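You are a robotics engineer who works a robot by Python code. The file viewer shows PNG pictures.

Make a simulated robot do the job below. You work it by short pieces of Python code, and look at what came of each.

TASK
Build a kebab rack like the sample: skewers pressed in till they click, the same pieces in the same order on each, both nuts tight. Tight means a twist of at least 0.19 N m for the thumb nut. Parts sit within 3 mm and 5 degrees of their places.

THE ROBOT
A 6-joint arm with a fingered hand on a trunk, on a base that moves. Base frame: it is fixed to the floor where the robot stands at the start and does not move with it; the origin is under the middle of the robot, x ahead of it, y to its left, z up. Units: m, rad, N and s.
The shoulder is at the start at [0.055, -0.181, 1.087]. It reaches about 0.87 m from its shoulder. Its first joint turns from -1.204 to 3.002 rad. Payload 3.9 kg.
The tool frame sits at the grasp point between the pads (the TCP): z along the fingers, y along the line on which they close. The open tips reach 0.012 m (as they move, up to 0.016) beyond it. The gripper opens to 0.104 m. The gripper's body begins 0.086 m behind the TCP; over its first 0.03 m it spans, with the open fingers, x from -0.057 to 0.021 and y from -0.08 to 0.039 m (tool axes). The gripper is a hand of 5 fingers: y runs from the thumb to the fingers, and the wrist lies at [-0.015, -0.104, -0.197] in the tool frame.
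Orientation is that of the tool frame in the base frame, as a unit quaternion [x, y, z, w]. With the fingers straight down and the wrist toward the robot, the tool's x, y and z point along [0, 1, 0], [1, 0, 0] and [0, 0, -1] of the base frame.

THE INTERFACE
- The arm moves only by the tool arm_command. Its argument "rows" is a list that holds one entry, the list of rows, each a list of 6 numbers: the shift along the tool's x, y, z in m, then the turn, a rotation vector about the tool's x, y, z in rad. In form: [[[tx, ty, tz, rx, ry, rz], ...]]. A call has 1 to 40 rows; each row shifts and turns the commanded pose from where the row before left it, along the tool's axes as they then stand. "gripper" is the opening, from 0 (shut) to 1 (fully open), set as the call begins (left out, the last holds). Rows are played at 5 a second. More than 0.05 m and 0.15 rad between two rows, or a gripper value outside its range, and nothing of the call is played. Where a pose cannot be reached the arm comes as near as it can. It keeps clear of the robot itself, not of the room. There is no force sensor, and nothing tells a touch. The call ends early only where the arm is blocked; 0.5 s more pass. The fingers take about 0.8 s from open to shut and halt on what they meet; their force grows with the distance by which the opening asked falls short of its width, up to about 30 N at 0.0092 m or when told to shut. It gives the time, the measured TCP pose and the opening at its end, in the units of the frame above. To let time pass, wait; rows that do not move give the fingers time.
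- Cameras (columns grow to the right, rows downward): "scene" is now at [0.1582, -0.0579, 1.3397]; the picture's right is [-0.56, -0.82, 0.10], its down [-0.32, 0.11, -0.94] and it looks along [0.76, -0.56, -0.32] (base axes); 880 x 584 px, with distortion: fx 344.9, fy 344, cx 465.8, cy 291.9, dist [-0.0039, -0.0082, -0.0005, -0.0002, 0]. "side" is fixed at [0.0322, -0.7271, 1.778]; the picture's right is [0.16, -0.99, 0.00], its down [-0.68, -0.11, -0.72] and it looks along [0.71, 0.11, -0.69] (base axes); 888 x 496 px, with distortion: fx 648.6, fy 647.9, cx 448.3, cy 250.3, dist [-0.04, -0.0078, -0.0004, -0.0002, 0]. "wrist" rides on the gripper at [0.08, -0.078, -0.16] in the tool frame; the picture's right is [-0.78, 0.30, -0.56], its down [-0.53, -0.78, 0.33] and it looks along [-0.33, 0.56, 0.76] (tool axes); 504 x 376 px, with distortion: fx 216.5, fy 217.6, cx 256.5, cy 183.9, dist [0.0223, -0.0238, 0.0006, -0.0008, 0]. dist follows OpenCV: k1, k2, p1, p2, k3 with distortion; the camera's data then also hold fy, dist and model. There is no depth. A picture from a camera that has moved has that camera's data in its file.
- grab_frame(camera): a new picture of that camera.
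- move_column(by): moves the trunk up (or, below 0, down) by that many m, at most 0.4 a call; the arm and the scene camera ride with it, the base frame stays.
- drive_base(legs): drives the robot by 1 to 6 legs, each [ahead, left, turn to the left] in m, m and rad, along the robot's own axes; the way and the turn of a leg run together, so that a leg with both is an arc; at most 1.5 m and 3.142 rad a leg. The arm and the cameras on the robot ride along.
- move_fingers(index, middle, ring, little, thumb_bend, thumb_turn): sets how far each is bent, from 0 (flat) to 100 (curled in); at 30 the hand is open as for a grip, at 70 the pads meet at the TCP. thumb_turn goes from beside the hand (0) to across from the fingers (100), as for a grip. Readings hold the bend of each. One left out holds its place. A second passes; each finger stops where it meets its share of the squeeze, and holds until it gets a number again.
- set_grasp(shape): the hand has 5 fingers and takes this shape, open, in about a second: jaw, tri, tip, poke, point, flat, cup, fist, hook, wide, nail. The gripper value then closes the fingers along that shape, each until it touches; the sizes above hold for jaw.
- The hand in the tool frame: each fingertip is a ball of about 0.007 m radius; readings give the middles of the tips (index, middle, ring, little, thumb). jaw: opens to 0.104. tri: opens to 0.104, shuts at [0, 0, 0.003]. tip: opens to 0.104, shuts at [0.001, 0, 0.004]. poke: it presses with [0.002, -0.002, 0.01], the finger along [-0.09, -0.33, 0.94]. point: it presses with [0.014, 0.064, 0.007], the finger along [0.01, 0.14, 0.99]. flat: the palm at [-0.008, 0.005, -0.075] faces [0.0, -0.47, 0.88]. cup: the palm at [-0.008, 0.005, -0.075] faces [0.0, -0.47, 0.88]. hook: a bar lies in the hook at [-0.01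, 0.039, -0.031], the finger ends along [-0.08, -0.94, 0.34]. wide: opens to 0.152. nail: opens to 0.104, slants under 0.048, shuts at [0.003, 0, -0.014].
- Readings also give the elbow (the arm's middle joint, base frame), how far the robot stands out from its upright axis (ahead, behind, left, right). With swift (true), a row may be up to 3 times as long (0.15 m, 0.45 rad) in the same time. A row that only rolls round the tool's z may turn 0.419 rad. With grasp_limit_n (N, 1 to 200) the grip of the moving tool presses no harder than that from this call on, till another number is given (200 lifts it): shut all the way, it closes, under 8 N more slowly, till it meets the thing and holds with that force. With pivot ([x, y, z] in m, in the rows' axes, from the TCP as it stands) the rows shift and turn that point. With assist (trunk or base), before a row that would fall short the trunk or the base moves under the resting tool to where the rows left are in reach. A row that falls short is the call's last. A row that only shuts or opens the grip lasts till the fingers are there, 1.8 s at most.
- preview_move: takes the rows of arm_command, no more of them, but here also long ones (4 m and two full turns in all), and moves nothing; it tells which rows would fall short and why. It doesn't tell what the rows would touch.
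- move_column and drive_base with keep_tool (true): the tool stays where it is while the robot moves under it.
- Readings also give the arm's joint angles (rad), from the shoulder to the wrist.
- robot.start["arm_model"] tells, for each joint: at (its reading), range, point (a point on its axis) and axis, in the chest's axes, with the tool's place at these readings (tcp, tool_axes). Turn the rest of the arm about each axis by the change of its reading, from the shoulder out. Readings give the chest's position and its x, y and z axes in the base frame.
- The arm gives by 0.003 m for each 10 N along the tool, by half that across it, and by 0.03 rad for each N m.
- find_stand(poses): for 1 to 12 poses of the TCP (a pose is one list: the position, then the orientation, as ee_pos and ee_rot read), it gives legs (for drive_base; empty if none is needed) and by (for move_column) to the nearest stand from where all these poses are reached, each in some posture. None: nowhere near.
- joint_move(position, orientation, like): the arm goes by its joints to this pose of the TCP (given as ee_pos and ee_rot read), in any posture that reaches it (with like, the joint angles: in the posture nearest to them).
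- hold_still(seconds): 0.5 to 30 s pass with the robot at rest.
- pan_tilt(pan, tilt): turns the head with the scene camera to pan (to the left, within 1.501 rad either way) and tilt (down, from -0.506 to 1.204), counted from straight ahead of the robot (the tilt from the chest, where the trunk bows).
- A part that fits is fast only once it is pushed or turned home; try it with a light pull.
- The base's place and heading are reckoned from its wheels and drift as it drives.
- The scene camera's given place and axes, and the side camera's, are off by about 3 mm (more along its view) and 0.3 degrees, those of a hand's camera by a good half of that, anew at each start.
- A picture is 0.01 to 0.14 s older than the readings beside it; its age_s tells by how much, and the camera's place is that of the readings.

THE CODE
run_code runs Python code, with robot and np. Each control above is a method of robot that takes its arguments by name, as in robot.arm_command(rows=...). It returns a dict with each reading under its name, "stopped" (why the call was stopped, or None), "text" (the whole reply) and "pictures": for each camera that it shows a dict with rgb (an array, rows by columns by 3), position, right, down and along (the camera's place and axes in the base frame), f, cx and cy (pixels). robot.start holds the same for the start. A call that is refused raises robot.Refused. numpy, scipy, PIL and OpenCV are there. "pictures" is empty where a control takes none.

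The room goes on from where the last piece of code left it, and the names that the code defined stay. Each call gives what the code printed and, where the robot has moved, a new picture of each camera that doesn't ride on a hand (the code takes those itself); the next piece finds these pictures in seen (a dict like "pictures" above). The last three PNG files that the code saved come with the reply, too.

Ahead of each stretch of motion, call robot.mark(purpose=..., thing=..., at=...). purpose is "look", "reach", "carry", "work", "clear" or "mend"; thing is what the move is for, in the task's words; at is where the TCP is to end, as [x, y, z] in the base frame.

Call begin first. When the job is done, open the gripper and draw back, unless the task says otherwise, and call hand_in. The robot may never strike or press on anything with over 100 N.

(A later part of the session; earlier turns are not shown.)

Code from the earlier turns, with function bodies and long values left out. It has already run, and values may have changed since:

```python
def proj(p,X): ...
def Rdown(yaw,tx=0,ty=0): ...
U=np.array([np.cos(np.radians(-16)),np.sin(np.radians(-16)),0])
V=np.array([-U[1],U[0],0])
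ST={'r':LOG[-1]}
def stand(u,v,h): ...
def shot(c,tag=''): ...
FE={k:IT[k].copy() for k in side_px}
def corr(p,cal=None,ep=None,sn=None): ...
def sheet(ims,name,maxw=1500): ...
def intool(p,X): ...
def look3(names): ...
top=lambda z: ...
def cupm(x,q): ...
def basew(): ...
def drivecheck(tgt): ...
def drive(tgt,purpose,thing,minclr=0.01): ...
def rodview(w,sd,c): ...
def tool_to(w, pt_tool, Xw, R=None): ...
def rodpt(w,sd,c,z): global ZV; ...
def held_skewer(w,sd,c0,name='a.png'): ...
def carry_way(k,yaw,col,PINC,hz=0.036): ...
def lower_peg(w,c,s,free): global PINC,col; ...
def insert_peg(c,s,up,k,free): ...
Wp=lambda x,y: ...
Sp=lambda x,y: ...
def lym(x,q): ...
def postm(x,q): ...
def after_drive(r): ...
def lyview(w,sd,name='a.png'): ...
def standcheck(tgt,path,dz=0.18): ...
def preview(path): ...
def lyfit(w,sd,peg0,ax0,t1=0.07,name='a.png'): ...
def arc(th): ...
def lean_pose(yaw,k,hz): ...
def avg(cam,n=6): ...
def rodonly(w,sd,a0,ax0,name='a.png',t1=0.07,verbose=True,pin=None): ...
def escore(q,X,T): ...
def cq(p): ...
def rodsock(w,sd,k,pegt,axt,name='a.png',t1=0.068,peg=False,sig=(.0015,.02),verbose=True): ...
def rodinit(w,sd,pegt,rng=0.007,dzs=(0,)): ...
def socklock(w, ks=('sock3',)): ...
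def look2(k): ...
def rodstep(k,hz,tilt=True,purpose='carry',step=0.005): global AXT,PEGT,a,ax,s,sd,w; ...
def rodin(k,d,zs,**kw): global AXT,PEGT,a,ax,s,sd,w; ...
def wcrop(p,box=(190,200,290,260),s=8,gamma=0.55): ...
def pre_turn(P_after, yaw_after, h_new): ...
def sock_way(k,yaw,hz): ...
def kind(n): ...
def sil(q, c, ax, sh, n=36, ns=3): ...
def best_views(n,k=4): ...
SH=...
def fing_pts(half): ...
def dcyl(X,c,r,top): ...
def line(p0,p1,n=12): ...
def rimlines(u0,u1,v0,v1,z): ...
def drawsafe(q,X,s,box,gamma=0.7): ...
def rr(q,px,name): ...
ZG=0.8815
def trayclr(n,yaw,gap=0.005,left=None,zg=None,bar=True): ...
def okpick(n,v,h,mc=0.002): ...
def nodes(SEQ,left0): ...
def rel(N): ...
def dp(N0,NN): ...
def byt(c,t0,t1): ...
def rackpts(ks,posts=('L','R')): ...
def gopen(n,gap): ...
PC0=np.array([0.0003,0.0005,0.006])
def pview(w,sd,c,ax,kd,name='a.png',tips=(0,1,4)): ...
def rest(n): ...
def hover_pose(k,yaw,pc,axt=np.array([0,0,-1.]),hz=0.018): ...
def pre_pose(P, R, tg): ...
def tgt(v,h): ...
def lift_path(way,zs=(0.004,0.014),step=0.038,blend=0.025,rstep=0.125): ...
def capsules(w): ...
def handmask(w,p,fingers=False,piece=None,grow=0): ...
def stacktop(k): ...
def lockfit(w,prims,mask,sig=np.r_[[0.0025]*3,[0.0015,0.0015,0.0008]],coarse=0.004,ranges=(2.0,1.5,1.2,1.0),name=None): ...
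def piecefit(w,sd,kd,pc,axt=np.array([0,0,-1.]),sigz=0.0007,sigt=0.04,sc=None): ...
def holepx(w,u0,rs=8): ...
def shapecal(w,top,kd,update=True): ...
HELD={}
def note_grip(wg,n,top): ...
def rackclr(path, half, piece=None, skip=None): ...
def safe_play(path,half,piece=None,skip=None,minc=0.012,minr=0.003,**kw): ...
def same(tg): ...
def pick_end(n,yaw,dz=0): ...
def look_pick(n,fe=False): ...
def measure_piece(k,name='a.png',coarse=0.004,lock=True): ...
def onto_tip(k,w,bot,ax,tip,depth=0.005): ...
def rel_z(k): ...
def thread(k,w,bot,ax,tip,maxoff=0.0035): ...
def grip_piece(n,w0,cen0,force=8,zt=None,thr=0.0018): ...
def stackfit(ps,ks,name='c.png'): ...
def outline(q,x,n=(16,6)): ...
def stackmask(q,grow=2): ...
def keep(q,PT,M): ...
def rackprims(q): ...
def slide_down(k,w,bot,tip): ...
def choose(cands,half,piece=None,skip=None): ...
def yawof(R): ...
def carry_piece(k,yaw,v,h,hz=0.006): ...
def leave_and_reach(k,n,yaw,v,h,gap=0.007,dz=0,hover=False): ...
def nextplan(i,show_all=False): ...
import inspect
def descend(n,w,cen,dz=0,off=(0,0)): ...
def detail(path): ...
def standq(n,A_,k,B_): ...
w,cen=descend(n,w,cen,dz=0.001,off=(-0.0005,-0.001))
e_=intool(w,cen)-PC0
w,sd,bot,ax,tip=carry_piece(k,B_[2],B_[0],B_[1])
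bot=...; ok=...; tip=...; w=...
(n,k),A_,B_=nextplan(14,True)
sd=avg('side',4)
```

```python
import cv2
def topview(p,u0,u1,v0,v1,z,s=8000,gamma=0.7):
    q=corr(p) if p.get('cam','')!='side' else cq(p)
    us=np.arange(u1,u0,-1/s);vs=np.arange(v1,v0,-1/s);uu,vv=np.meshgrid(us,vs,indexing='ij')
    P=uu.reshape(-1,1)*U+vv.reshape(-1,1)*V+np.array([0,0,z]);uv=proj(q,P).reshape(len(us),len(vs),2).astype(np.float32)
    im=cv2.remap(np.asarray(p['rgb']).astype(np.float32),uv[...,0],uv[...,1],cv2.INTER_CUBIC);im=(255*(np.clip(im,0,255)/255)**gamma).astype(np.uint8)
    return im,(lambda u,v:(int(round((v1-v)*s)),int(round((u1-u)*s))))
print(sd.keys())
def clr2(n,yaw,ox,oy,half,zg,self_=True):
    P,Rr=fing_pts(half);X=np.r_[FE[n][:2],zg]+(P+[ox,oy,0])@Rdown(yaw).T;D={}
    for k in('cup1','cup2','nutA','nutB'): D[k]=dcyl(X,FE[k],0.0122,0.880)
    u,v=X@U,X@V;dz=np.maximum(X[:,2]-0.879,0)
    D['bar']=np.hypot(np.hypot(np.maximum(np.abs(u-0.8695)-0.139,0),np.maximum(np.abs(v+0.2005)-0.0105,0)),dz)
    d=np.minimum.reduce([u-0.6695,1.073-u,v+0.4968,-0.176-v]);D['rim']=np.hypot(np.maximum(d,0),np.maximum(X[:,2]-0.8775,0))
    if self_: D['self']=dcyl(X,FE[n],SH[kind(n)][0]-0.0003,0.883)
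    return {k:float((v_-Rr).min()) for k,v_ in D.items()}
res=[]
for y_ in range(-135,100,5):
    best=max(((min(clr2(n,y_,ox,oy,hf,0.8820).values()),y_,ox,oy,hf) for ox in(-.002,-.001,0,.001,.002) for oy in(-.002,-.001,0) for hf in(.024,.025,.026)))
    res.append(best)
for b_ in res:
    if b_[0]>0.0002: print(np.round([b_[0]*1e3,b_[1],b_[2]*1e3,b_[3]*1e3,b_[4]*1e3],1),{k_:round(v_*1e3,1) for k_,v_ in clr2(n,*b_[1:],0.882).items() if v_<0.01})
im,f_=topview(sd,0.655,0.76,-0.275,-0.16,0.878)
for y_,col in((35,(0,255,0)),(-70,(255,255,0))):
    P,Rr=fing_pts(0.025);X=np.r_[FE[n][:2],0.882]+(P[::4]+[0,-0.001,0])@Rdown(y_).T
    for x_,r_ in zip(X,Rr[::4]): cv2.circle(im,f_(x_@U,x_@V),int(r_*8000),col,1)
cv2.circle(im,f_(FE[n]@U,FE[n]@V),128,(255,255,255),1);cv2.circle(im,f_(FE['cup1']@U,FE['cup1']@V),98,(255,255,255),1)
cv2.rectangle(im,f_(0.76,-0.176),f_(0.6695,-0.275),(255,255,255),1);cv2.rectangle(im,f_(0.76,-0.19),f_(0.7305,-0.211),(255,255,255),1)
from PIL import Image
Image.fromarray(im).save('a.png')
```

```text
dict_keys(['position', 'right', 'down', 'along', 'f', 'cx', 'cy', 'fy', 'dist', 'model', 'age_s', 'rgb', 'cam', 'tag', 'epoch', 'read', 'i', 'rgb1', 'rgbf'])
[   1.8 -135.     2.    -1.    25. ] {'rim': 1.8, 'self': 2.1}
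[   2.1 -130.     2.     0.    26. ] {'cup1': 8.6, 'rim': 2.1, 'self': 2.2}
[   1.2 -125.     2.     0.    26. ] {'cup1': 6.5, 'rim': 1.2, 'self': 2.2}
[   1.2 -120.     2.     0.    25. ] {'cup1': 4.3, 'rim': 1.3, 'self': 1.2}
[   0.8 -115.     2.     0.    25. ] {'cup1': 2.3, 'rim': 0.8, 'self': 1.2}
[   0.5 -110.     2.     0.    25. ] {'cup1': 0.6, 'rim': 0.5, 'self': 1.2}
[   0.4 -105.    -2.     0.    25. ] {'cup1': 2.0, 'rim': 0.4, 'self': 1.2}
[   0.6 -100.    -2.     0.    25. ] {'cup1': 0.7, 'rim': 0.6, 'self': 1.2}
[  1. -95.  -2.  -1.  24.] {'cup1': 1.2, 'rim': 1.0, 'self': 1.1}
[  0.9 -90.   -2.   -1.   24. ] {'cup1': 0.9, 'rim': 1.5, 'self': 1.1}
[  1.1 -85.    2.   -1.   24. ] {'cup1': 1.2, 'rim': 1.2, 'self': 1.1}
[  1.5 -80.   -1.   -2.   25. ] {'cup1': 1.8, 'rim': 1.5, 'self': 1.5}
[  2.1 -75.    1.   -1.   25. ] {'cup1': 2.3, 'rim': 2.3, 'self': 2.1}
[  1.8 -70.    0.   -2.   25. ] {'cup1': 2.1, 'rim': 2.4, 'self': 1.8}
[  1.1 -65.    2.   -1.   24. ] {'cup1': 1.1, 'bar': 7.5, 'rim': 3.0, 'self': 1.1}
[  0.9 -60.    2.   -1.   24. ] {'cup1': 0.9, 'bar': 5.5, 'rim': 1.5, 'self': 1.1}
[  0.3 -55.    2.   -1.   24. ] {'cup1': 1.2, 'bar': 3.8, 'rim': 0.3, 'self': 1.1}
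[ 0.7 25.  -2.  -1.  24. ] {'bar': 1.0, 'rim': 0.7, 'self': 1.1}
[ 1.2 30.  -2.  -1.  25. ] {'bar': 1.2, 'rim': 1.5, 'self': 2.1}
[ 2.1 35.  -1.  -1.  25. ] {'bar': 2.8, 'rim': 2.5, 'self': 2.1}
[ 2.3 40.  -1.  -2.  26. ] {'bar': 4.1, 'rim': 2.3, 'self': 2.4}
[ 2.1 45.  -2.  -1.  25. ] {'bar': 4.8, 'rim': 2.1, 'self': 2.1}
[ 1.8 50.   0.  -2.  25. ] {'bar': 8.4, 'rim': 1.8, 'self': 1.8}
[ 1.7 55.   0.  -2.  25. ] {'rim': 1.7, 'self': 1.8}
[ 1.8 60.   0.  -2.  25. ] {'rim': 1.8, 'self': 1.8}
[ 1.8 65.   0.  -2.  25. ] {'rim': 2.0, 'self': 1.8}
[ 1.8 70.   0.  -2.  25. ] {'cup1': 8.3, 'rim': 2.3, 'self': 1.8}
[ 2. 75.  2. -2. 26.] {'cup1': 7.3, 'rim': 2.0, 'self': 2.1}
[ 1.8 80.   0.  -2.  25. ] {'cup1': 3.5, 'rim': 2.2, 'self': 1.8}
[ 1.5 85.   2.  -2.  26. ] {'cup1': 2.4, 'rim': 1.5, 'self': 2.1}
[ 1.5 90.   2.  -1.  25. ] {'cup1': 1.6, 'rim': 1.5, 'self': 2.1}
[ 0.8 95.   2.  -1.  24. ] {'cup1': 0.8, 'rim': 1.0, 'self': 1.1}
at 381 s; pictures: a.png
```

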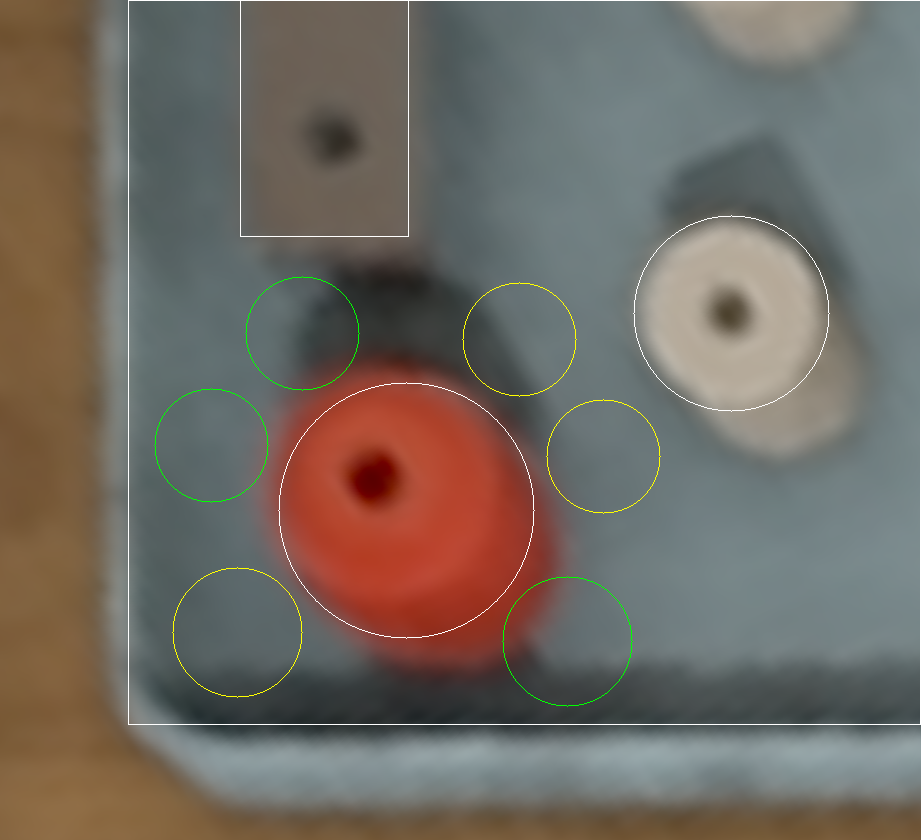

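```python
for y_ in(40,-73):
    pe,Rg=pick_end(n,y_);print('yaw',y_)
    for v_ in(0.025,0,-0.024,-0.05,-0.075,-0.1):
        o=[]
        for h_ in(-10,-5,0,5,10,15,20,25):
            c_=standcheck(stand(0.256,v_,h_),[(pe+[0,0,z_],Rg) for z_ in(0,0.02,0.055,0.13)]);o.append(f"{h_}:{c_['sv']*1e3:3.0f}/{c_['clr']*1e3:3.0f}/{c_['lim']:.2f}" if c_['err']<5e-4 else f'{h_}:    --     ')
        print(v_,' | '.join(o))
n2='purpleF';print(FE[n2]@U,FE[n2]@V,FE['nutB']@U,FE['nutB']@V)
for y_ in range(-135,100,5):
    b_=max(((min(clr2(n2,y_,ox,oy,hf,0.8820).values()),y_,ox,oy,hf) for ox in(-.002,-.001,0,.001,.002) for oy in(-.002,-.001,0) for hf in(.026,.027,.028,.029)))
    if b_[0]>0.0005: print(np.round([b_[0]*1e3,b_[1],b_[2]*1e3,b_[3]*1e3,b_[4]*1e3],1),{k_:round(v_*1e3,1) for k_,v_ in clr2(n2,*b_[1:],0.882).items() if v_<0.01})
```

```text
yaw 40
0.025 -10:    --      | -5: 67/ 37/0.04 | 0: 60/ 37/0.20 | 5: 46/ 37/0.32 | 10:  5/ 37/0.26 | 15:    --      | 20:    --      | 25:    --     
0 -10:    --      | -5:    --      | 0: 60/ 37/0.11 | 5: 50/ 37/0.29 | 10: 29/ 37/0.23 | 15:    --      | 20:    --      | 25:    --     
-0.024 -10:    --      | -5:    --      | 0: 58/ 37/0.03 | 5: 52/ 37/0.21 | 10: 38/ 37/0.21 | 15:    --      | 20:    --      | 25:    --     
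-0.05 -10:    --      | -5:    --      | 0:    --      | 5: 52/ 37/0.09 | 10: 44/ 37/0.19 | 15: 22/ 37/0.13 | 20:    --      | 25:    --     
-0.075 -10:    --      | -5:    --      | 0:    --      | 5:    --      | 10: 46/ 37/0.16 | 15: 35/ 37/0.12 | 20:    --      | 25:    --     
-0.1 -10:    --      | -5:    --      | 0:    --      | 5:    --      | 10: 46/ 37/0.03 | 15: 40/ 37/0.13 | 20: 22/ 37/0.06 | 25:    --     
yaw -73
0.025 -10:    --      | -5:    --      | 0: 86/ -9/0.06 | 5: 83/ -9/0.09 | 10:    --      | 15:    --      | 20:    --      | 25:    --     
0 -10:    --      | -5:    --      | 0:    --      | 5: 83/ -9/0.08 | 10: 80/ -7/0.04 | 15:    --      | 20:    --      | 25:    --     
-0.024 -10:    --      | -5:    --      | 0:    --      | 5:    --      | 10: 81/ -7/0.09 | 15:    --      | 20:    --      | 25:    --     
-0.05 -10:    --      | -5:    --      | 0:    --      | 5:    --      | 10: 81/ -7/0.00 | 15: 80/ -6/0.05 | 20:    --      | 25:    --     
-0.075 -10:    --      | -5:    --      | 0:    --      | 5:    --      | 10:    --      | 15: 80/ -6/0.03 | 20: 78/ -8/0.00 | 25:    --     
-0.1 -10:    --      | -5:    --      | 0:    --      | 5:    --      | 10:    --      | 15:    --      | 20: 79/ -8/0.05 | 25:    --     
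1.0351277597775694 -0.46444720734320755 1.0254700976745987 -0.41869582393285076
[  0.8 -70.    2.   -1.   26. ] {'nutB': 1.0, 'rim': 0.8, 'self': 1.0}
[  1.1 -65.    1.   -2.   27. ] {'nutB': 3.2, 'rim': 1.1, 'self': 1.2}
[  1.9 -60.    2.   -1.   27. ] {'nutB': 5.1, 'rim': 1.9, 'self': 1.9}
[  2.2 -55.    1.   -2.   28. ] {'nutB': 8.5, 'rim': 2.5, 'self': 2.2}
[  2.5 -50.    0.   -2.   28. ] {'rim': 3.0, 'self': 2.5}
[  2.5 -45.   -2.   -1.   28. ] {'rim': 2.5, 'self': 2.9}
[  2.2 -40.   -1.   -2.   28. ] {'rim': 2.4, 'self': 2.2}
[  2.2 -35.   -1.   -2.   28. ] {'rim': 2.2, 'self': 2.2}
[  2.1 -30.   -1.   -2.   28. ] {'rim': 2.1, 'self': 2.2}
[  2.2 -25.   -1.   -2.   28. ] {'rim': 2.2, 'self': 2.2}
[  2.5 -20.    0.   -2.   28. ] {'rim': 2.5, 'self': 2.5}
[  2.5 -15.    0.   -2.   28. ] {'rim': 2.7, 'self': 2.5}
[  2.3 -10.    0.   -2.   28. ] {'rim': 2.3, 'self': 2.5}
[ 2.2 -5.   1.  -2.  28. ] {'rim': 2.2, 'self': 2.2}
[ 2.1  0.   1.  -2.  28. ] {'rim': 2.1, 'self': 2.2}
[ 2.2  5.   1.  -2.  28. ] {'rim': 2.3, 'self': 2.2}
[ 2.2 10.   0.  -2.  28. ] {'rim': 2.2, 'self': 2.5}
[ 2.8 15.   2.  -1.  28. ] {'rim': 2.8, 'self': 2.9}
[ 3.1 20.   1.  -2.  29. ] {'rim': 3.1, 'self': 3.2}
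[ 3.9 25.   2.  -1.  29. ] {'rim': 3.9, 'self': 3.9}
[ 3.1 30.   2.   0.  29. ] {'nutB': 8.5, 'rim': 3.6, 'self': 3.1}
[ 2.1 35.   2.   0.  28. ] {'nutB': 5.9, 'rim': 2.6, 'self': 2.1}
[ 1.2 40.   2.   0.  28. ] {'nutB': 3.6, 'rim': 1.2, 'self': 2.1}
[ 0.7 45.   2.   0.  27. ] {'nutB': 1.6, 'rim': 0.7, 'self': 1.1}
at 381 s; pictures: none, as the robot has not moved
```

```python
A_=np.array([-0.01,4,40]);standq(n,A_,k,B_);standq('purpleF',[-0.1,40,-50],1,[-0.1,40,5])
w,cen=leave_and_reach(2,n,A_[2],A_[0],A_[1],gap=0.0035,hover=True)
```

```text
pick {'err': 0.0, 'sv': 0.063, 'clr': 0.037, 'lim': 0.34} place {'err': 0.0, 'sv': 0.068, 'clr': 0.06, 'lim': 0.65}
pick {'err': 0.0, 'sv': 0.038, 'clr': 0.036, 'lim': 0.81} place {'err': 0.0, 'sv': 0.058, 'clr': 0.041, 'lim': 0.63}
rack gap 0.0121 t=382.7 rows=4 {'err': 0.0, 'sv': 0.058, 'clr': 0.052, 'lim': 0.67, 'dq': 0.06} world [ 0.9962 -0.303   1.0168] err mm [-1.  -2.3  2.8] mrad [-1. -4. -3.] w 0.0354
shot 371: n=8 med=0.11 sn [-0.1 -0.  -0.   0.   0.   0. ] ep [-0.6  3.   8. ] out []
t=384.7 drive [ 0.006  0.013 -0.531] clr 0.057 base u,v,h 0.2603 -0.011 3.85 tcp [ 0.7884 -0.6475  1.0154]
rack gap 0.2466 t=387.9 rows=11 {'err': 0.0, 'sv': 0.067, 'clr': 0.057, 'lim': 0.37, 'dq': 0.18} world [ 0.6115 -0.3964  0.901 ] err mm [ 0.5 -1.4 -0.5] mrad [ 3.  5. -2.] w 0.0384
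few features ['bar1']
piece in tool [ 2.3 -0.6 25.7] vs map [-2.5  1.4  0. ]
at 388 s; pictures: scene, side, a.png
```

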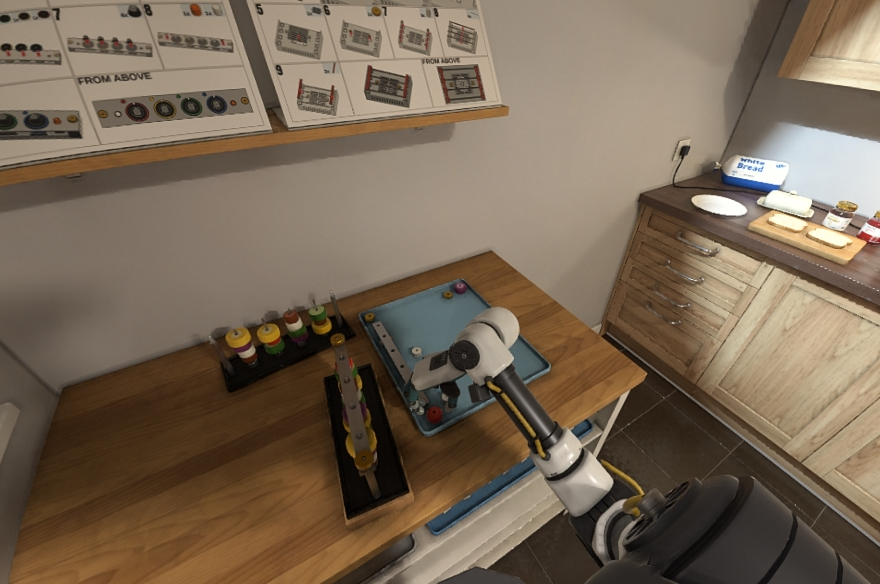

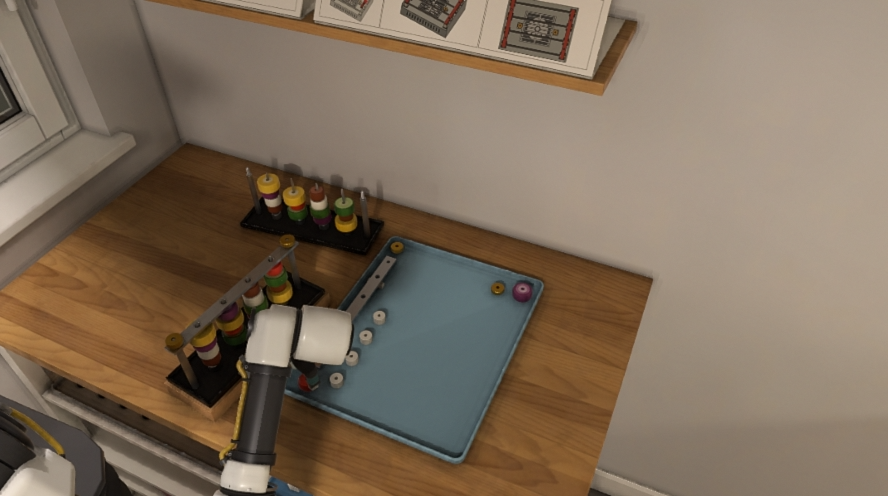

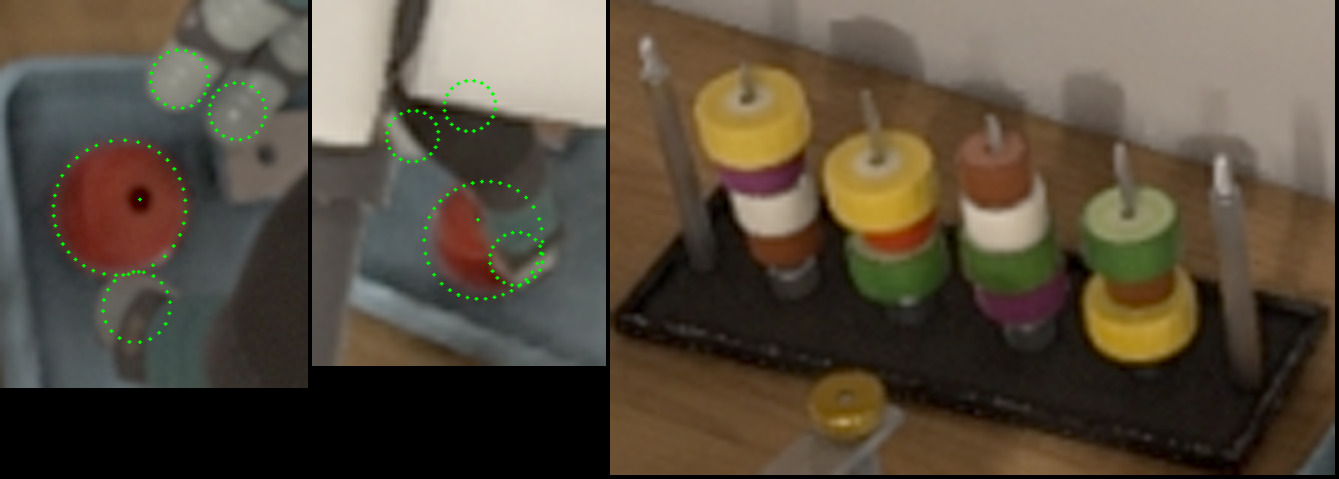

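```python
w,cen=descend(n,w,cen,dz=-0.0005,off=(0.0012,0.0008))
print(ST['r']['fingertips'])
sheet([wcrop(w,(170,90,340,260),5,0.6),wcrop(shot('scene'),(390,370,480,440),10,0.6)],'b.png',1800)
```

```text
t=389.0 rows=4 {'err': 0.0, 'sv': 0.071, 'clr': 0.036, 'lim': 0.41, 'dq': 0.03} world [ 0.6099 -0.3958  0.8827] err mm [ 0.8 -0.2  1.3] mrad [ 3.  5. -2.] w 0.0384
few features ['bar1']
piece in tool [1.9 0.8 7.2] vs map [-2.3 -0.3  0. ]
[[0.0089, 0.0262, 0.0044], [-0.0086, 0.0273, 0.0038], [-0.0251, -0.007, -0.0551], [-0.0357, -0.008, -0.062], [0.0, -0.0271, 0.0032]]
at 389 s; pictures: scene, side, a.png, b.png
```

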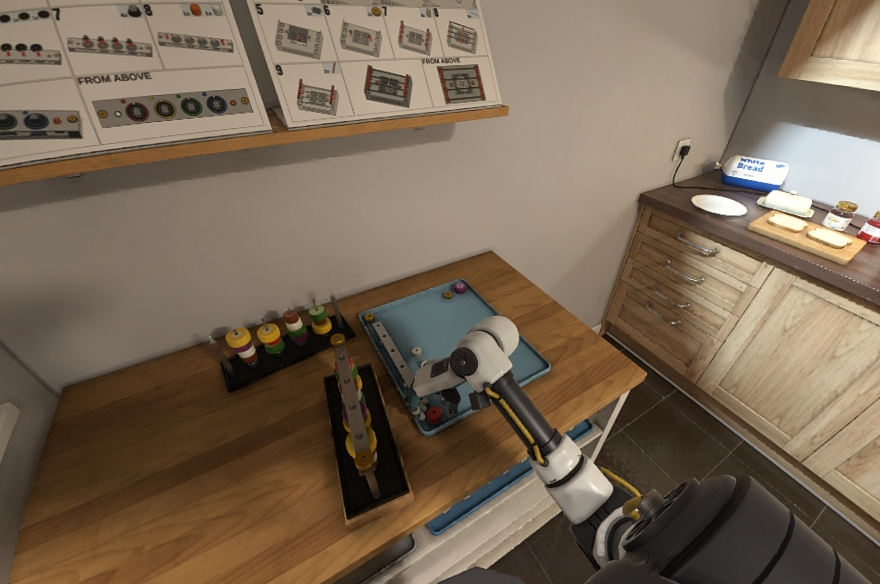

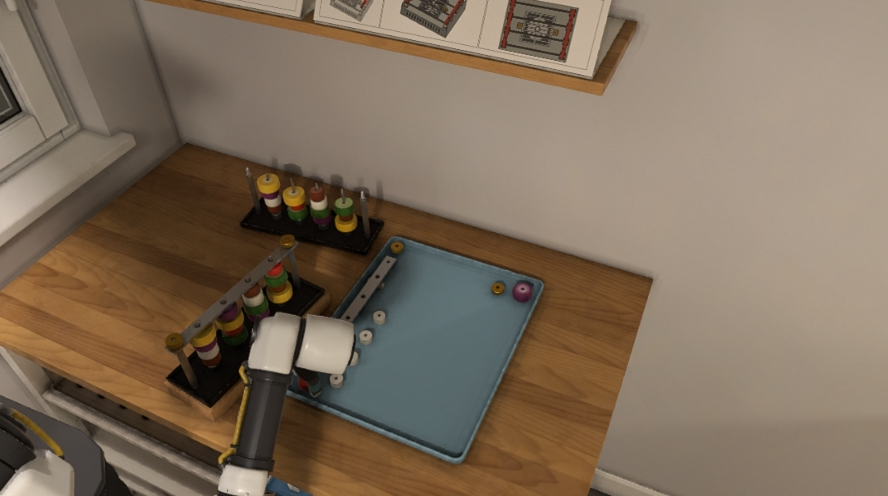

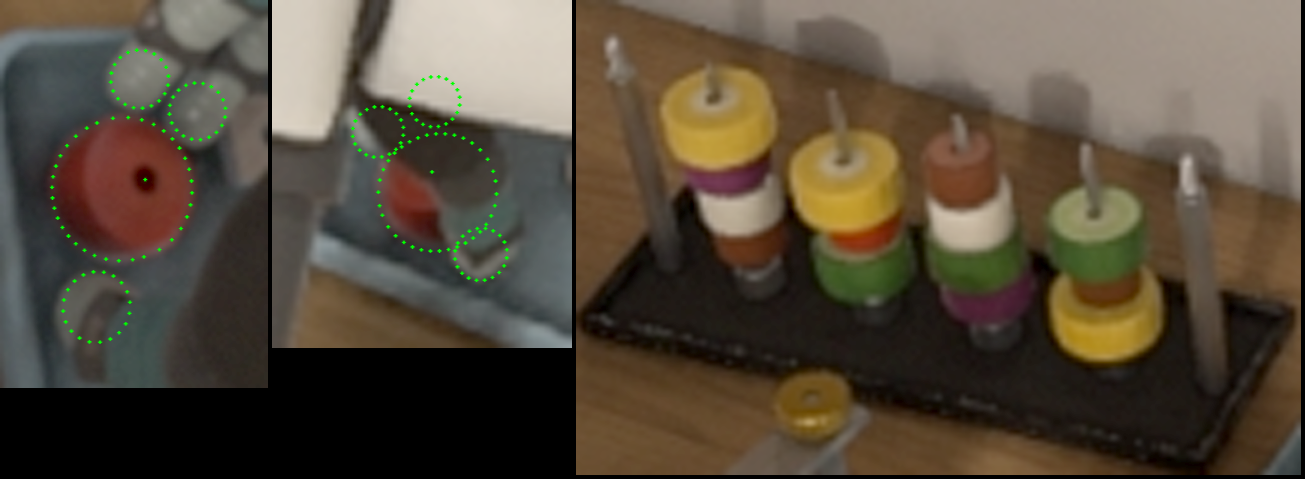

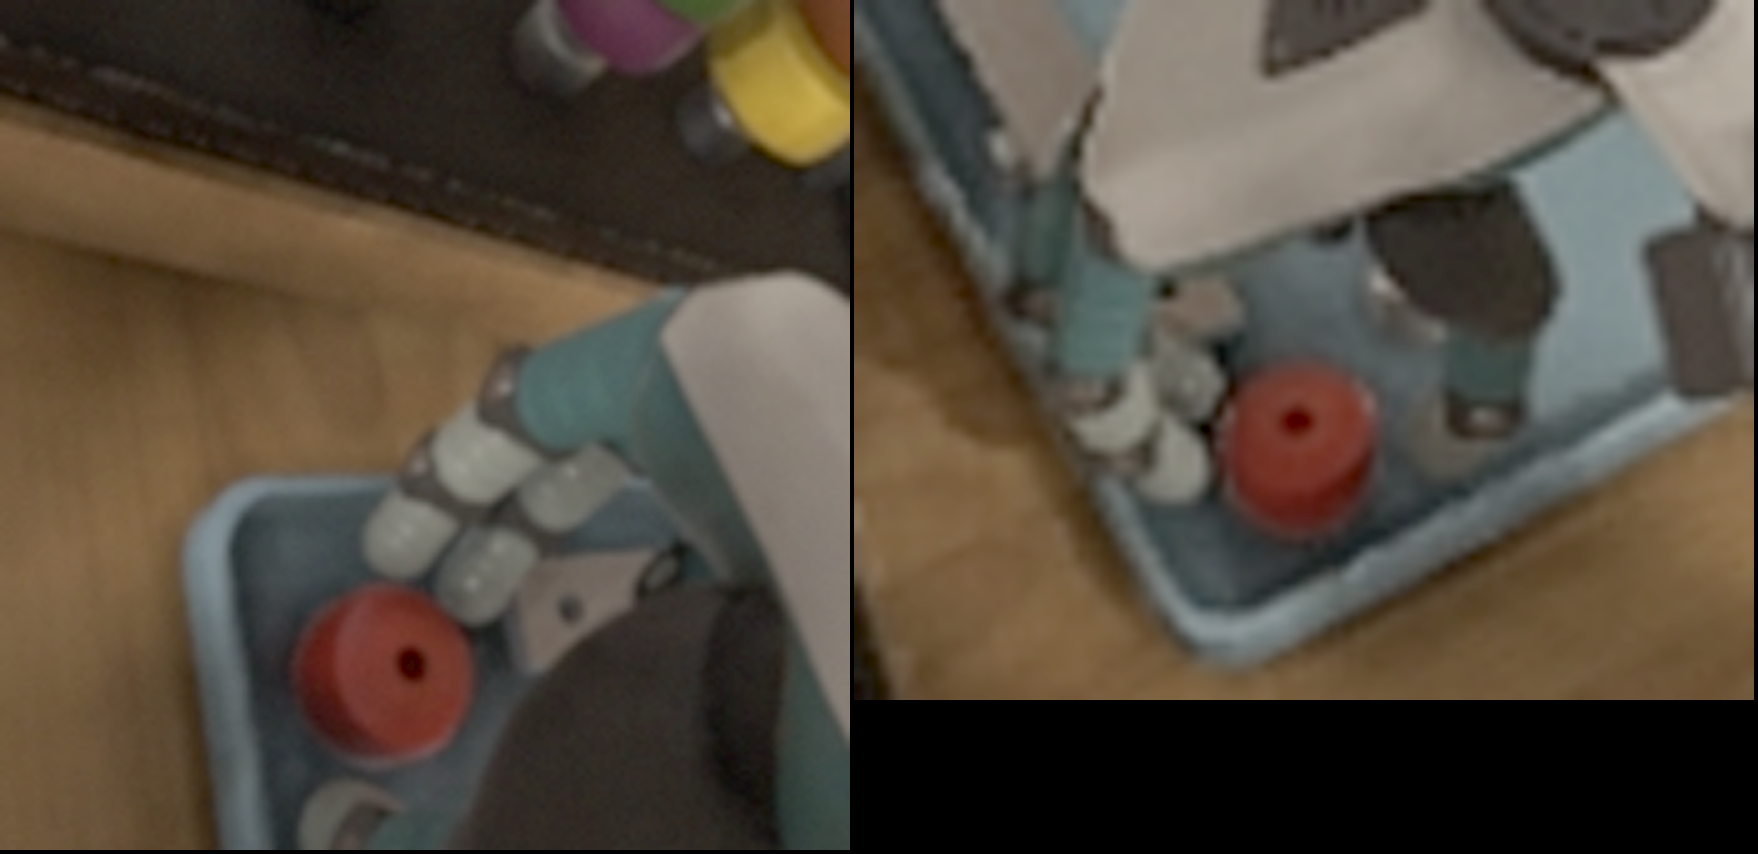

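```python
r=grip_piece(n,w,cen,thr=0.0018)
sheet([wcrop(HELD['wg'],(170,90,340,260),5,0.6),wcrop(shot('scene'),(390,370,480,440),10,0.6)],'b.png',1800);print(r['fingertips'])
```

```text
t=390.5 rows=5 {'err': 0.0, 'sv': 0.075, 'clr': 0.034, 'lim': 0.44, 'dq': 0.02} world [ 0.611  -0.395   0.8789] err mm [ 0.2 -0.8 -0.1] mrad [ 3.  5. -2.] w 0.0241
grip: top in tool [ 1.8 -1.7 -5.4] moved [-1.7 -0.3  0. ]
z before/after -4.9 -5.4 top [ 1.7 -1.6 -5.2] width 0.0241
[[0.0099, 0.0183, 0.004], [-0.0091, 0.0194, 0.0035], [-0.0251, -0.0069, -0.0595], [-0.0359, -0.0082, -0.0668], [-0.0004, -0.021, 0.0024]]
at 390 s; pictures: scene, side, b.png
```

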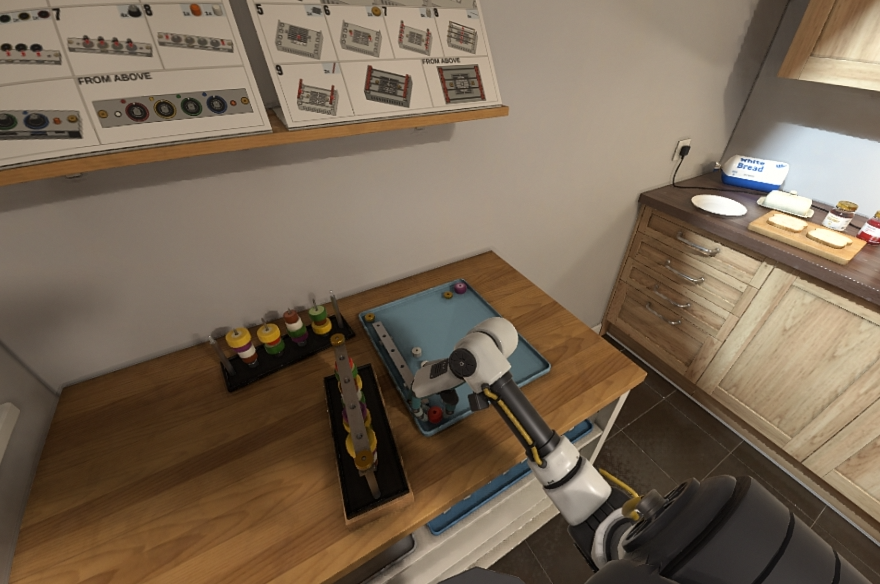

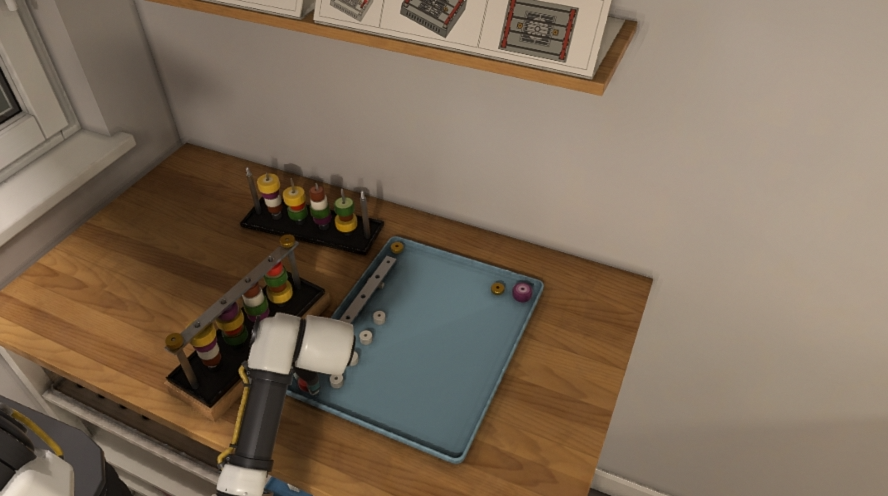

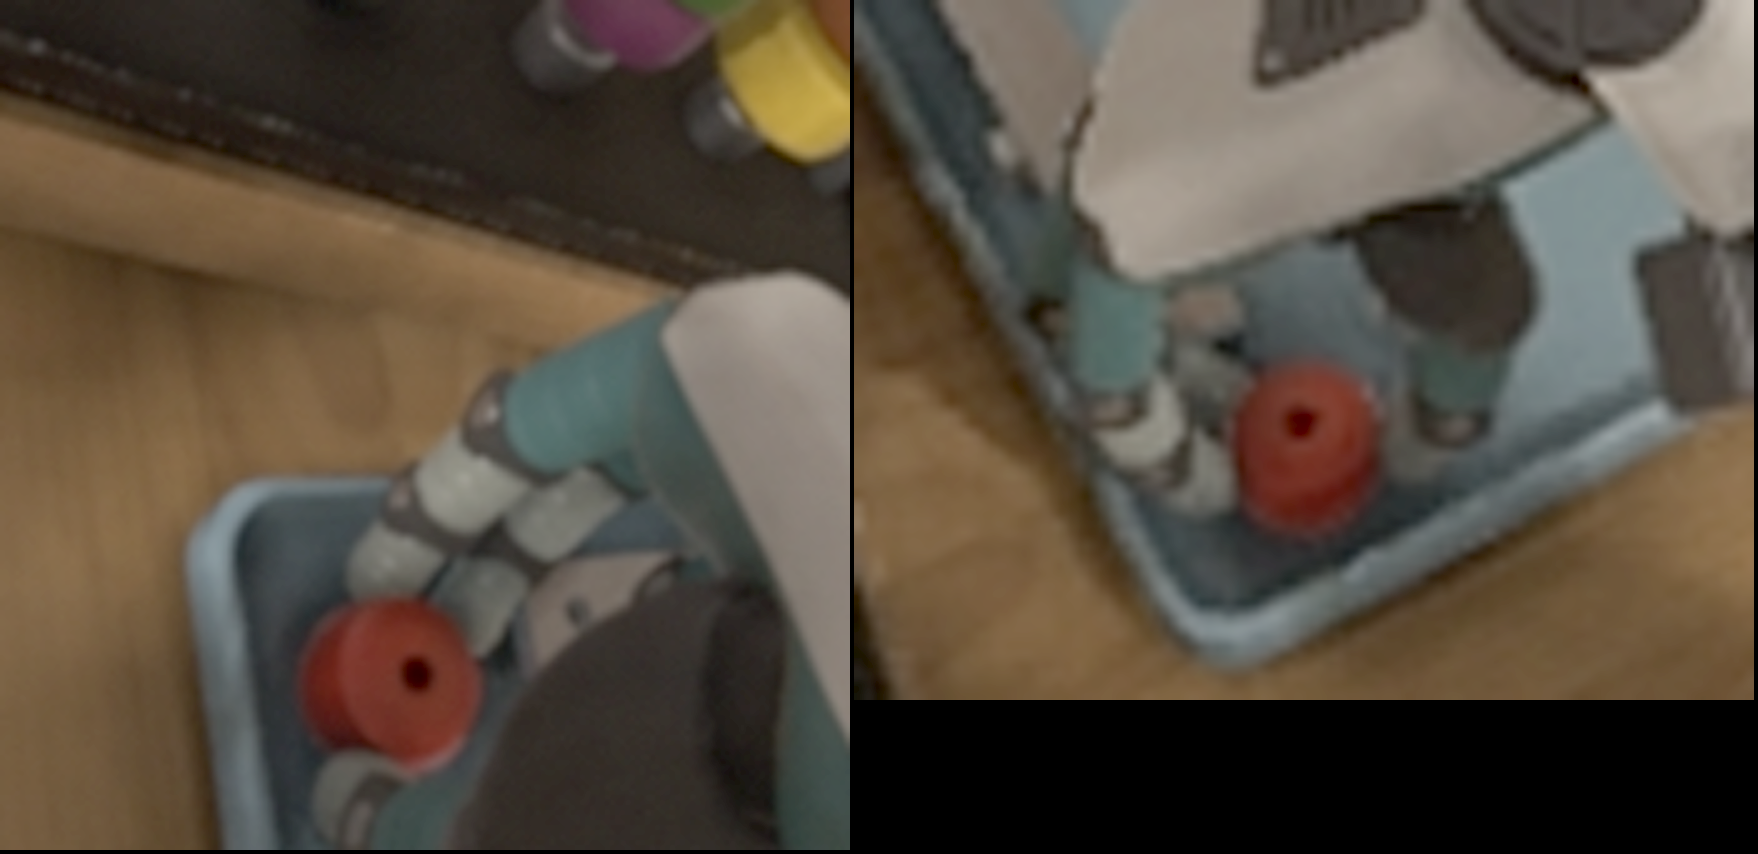

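```python
w,sd,bot,ax,tip=carry_piece(k,B_[2],B_[0],B_[1]);ok=False
if np.linalg.norm(HELD['du'])<1.0: ok,w,bot,tip=thread(k,w,bot,ax,tip)
print(ok)
```

```text
rack gap 0.2794 t=394.2 rows=14 {'err': 0.0, 'sv': 0.066, 'clr': 0.038, 'lim': 0.37, 'dq': 0.17} world [ 0.7551 -0.6957  1.0152] err mm [-0.6 -0.3  0. ] mrad [ 3. -1.  5.] w 0.0248
shot 379: n=4 med=0.10 sn [ 0.5  0.3 -0.   0.   0.  -0.1] ep [ 2.7  1.5 -3. ] out []
t=396.3 drive [-0.038 -0.082  0.631] clr 0.065 base u,v,h 0.2529 -0.1026 39.78 tcp [ 0.9886 -0.366   1.0154]
width 0.0248 0.0241
lock [-1.  -4.   3.4 -0.9 -0.5  0.5] n 94 mad 0.38
bottom hole - tip [-2.24 -5.27 18.81] axis [-0.003  0.     1.   ] | hole px moved [ 0.55 -0.17] | side: left,up [ 1.  -0.3] lower by -0.14
t=398.0 rows=4 {'err': 0.0, 'sv': 0.067, 'clr': 0.07, 'lim': 0.68, 'dq': 0.03} world [ 0.9912 -0.3612  1.0022] err mm [ 0.4 -0.5  1.1] mrad [-0.  3.  1.] w 0.0247
lock [-0.3 -2.7  2.8 -1.2  0.1  0.2] n 90 mad 0.34
bottom hole - tip [-0.7   0.5   6.45] axis [-0.002 -0.002  1.   ] | hole px moved [-0.15 -0.89] | side: left,up [2.8 0.1] lower by -0.95
t=399.2 rows=4 {'err': 0.0, 'sv': 0.065, 'clr': 0.082, 'lim': 0.72, 'dq': 0.04} world [ 0.992  -0.3608  0.9903] err mm [0.4 0.6 0.7] mrad [-0.  3.  1.] w 0.0247
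lock [-0.9 -2.1  1.  -1.4 -0.8  0. ] n 81 mad 0.34
bottom hole - tip [ 0.69  0.58 -6.23] axis [-0.002 -0.003  1.   ] | hole px moved [-0.08 -0.85] | side: left,up [ 1.  -1.1] lower by -0.05
threaded dz lag 0.7
True
at 399 s; pictures: scene, side, a.png
```

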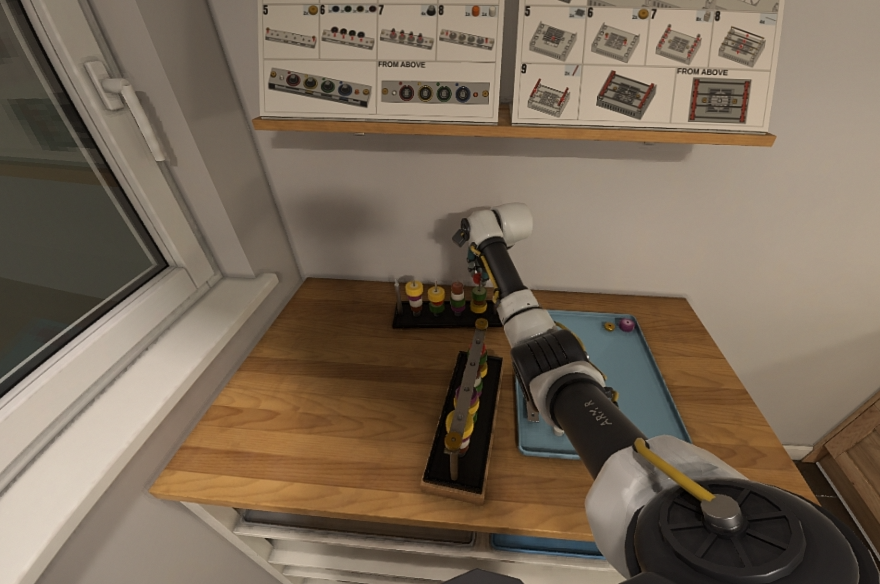

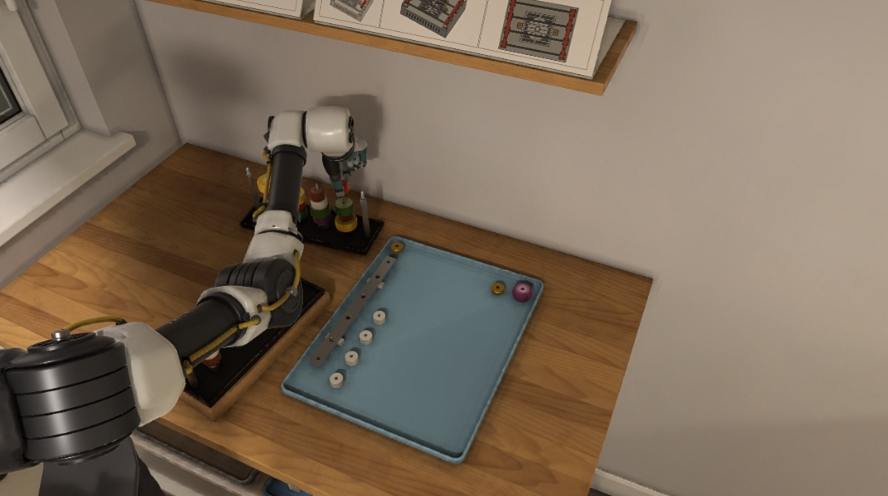

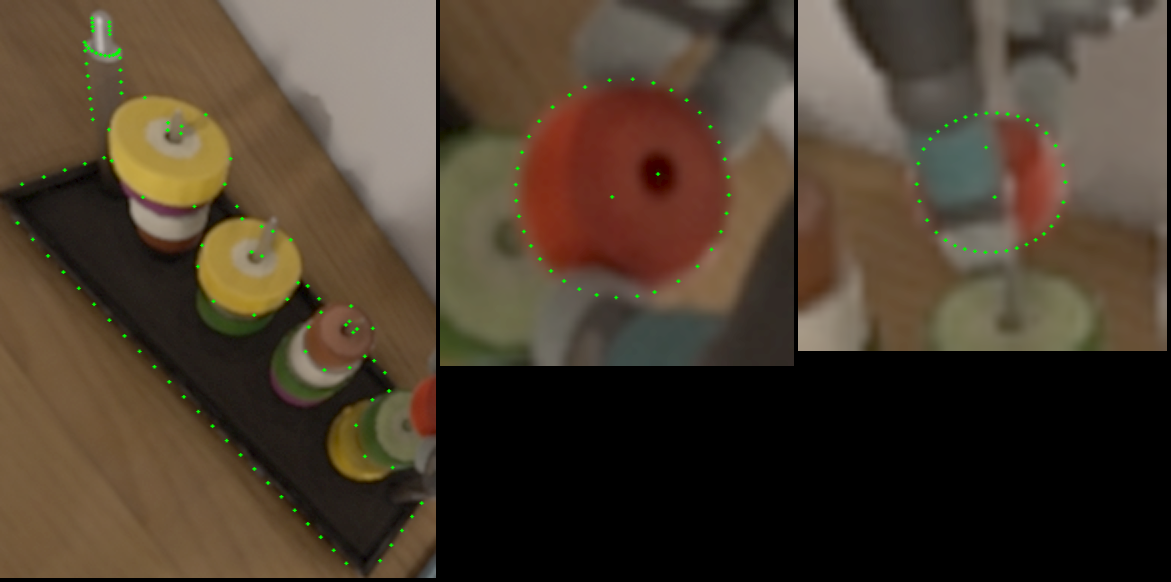

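```python
sd=avg('side',8);sc=avg('scene',8);wv=avg('wrist',6)
q=cq(sd);c_=proj(q,tip)[0];print(c_)
ims=[wcrop(sd,(int(c_[0]-22),int(c_[1]-25),int(c_[0]+22),int(c_[1]+30)),14,0.6)]
c2=proj(corr(sc),tip)[0];ims.append(wcrop(sc,(int(c2[0]-18),int(c2[1]-22),int(c2[0]+18),int(c2[1]+24)),16,0.6))
u=HELD['uh'];ims.append(wcrop(wv,(int(u[0]-45),int(u[1]-28),int(u[0]+20),int(u[1]+42)),9,0.55))
sheet(ims,'a.png',1900);print(ST['r']['fingertips'])
```

```text
[341.3508 188.403 ]
[[0.0103, 0.0186, 0.0059], [-0.0098, 0.0183, 0.0043], [-0.0245, -0.0042, -0.0647], [-0.0371, -0.0057, -0.0698], [0.0003, -0.0223, 0.003]]
at 399 s; pictures: a.png
```

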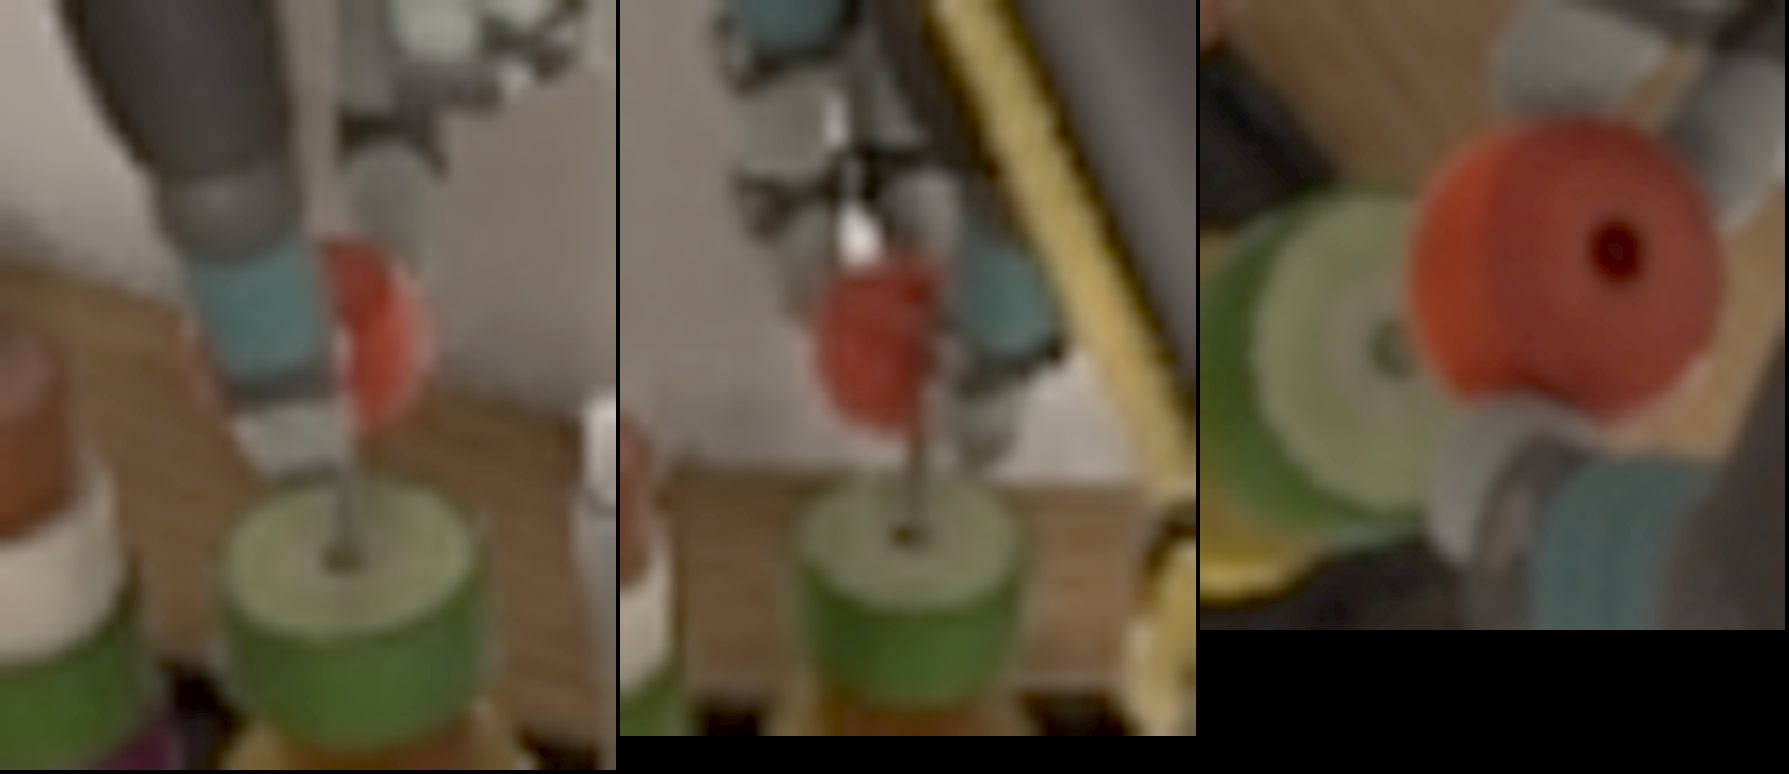

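```python
r=slide_down(3,w,bot,tip)
(n,k),A_,B_=nextplan(15,True)
for y_ in(-50,-40,-30,-20): standq(n,[-0.1,40,y_],1,[-0.1,40,5])
```

```text
t=400.3 rows=4 {'err': 0.0, 'sv': 0.063, 'clr': 0.073, 'lim': 0.75, 'dq': 0.03} world [ 0.9921 -0.362   0.9612] err mm [ 0.9 -0.2  0.6] mrad [1. 2. 1.] w 0.0248
lowered 29 [[0.0101, 0.0183, 0.0037], [-0.0098, 0.0183, 0.0043], [-0.0245, -0.0042, -0.0647], [-0.0371, -0.0057, -0.0698], [0.0003, -0.0223, 0.003]]
purpleF  pick v-0.100 h  40 yaw -50 clr   0 -> S2 v-0.100 h  40 yaw   5 q1.29
pick {'err': 0.0, 'sv': 0.039, 'clr': 0.036, 'lim': 0.82} place {'err': 0.0, 'sv': 0.057, 'clr': 0.042, 'lim': 0.63}
pick {'err': 0.0, 'sv': 0.035, 'clr': 0.036, 'lim': 0.86} place {'err': 0.0, 'sv': 0.057, 'clr': 0.042, 'lim': 0.63}
pick {'err': 0.0, 'sv': 0.032, 'clr': 0.036, 'lim': 0.87} place {'err': 0.0, 'sv': 0.057, 'clr': 0.042, 'lim': 0.63}
pick {'err': 0.0, 'sv': 0.029, 'clr': 0.036, 'lim': 0.83} place {'err': 0.0, 'sv': 0.057, 'clr': 0.042, 'lim': 0.63}
at 400 s; pictures: scene, side
```

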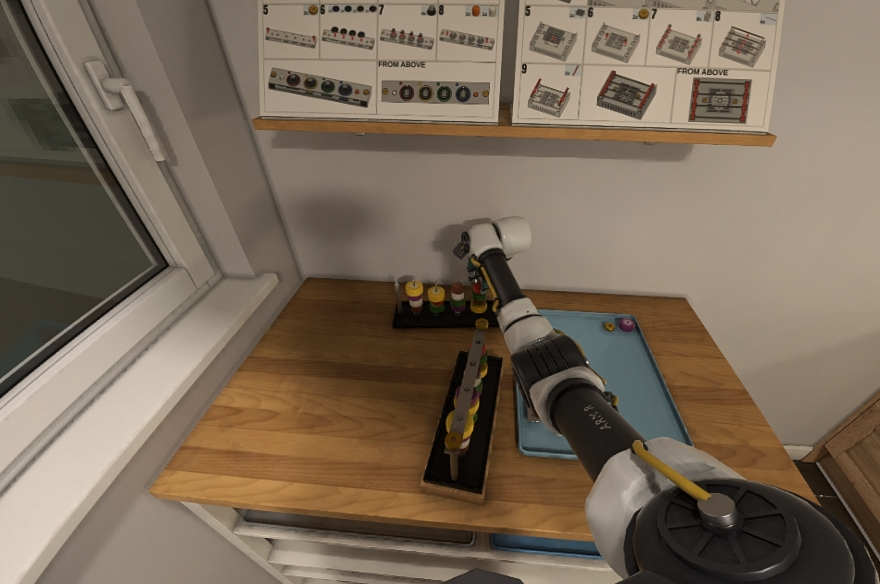

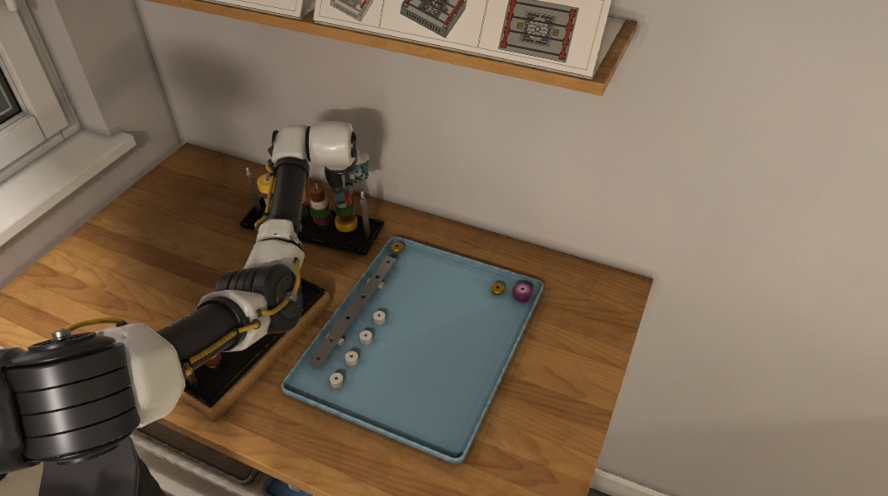

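```python
A_=np.array([-0.1,40,-47])
w,cen=leave_and_reach(3,n,A_[2],A_[0],A_[1],gap=0.0035,hover=True)
sheet([wcrop(w,(150,70,340,260),5,0.6)],'b.png',1800)
```

```text
rack gap 0.0141 t=404.4 rows=15 {'err': 0.0, 'sv': 0.04, 'clr': 0.056, 'lim': 0.62, 'dq': 0.13} world [ 0.8696 -0.7303  0.9002] err mm [ 3.2  1.4 -1.2] mrad [2. 5. 6.] w 0.0443
few features ['nutB']
piece in tool [-0.7 -0.1 23.5] vs map [0.7 0.6 0. ]
at 404 s; pictures: scene, side, a.png, b.png
```

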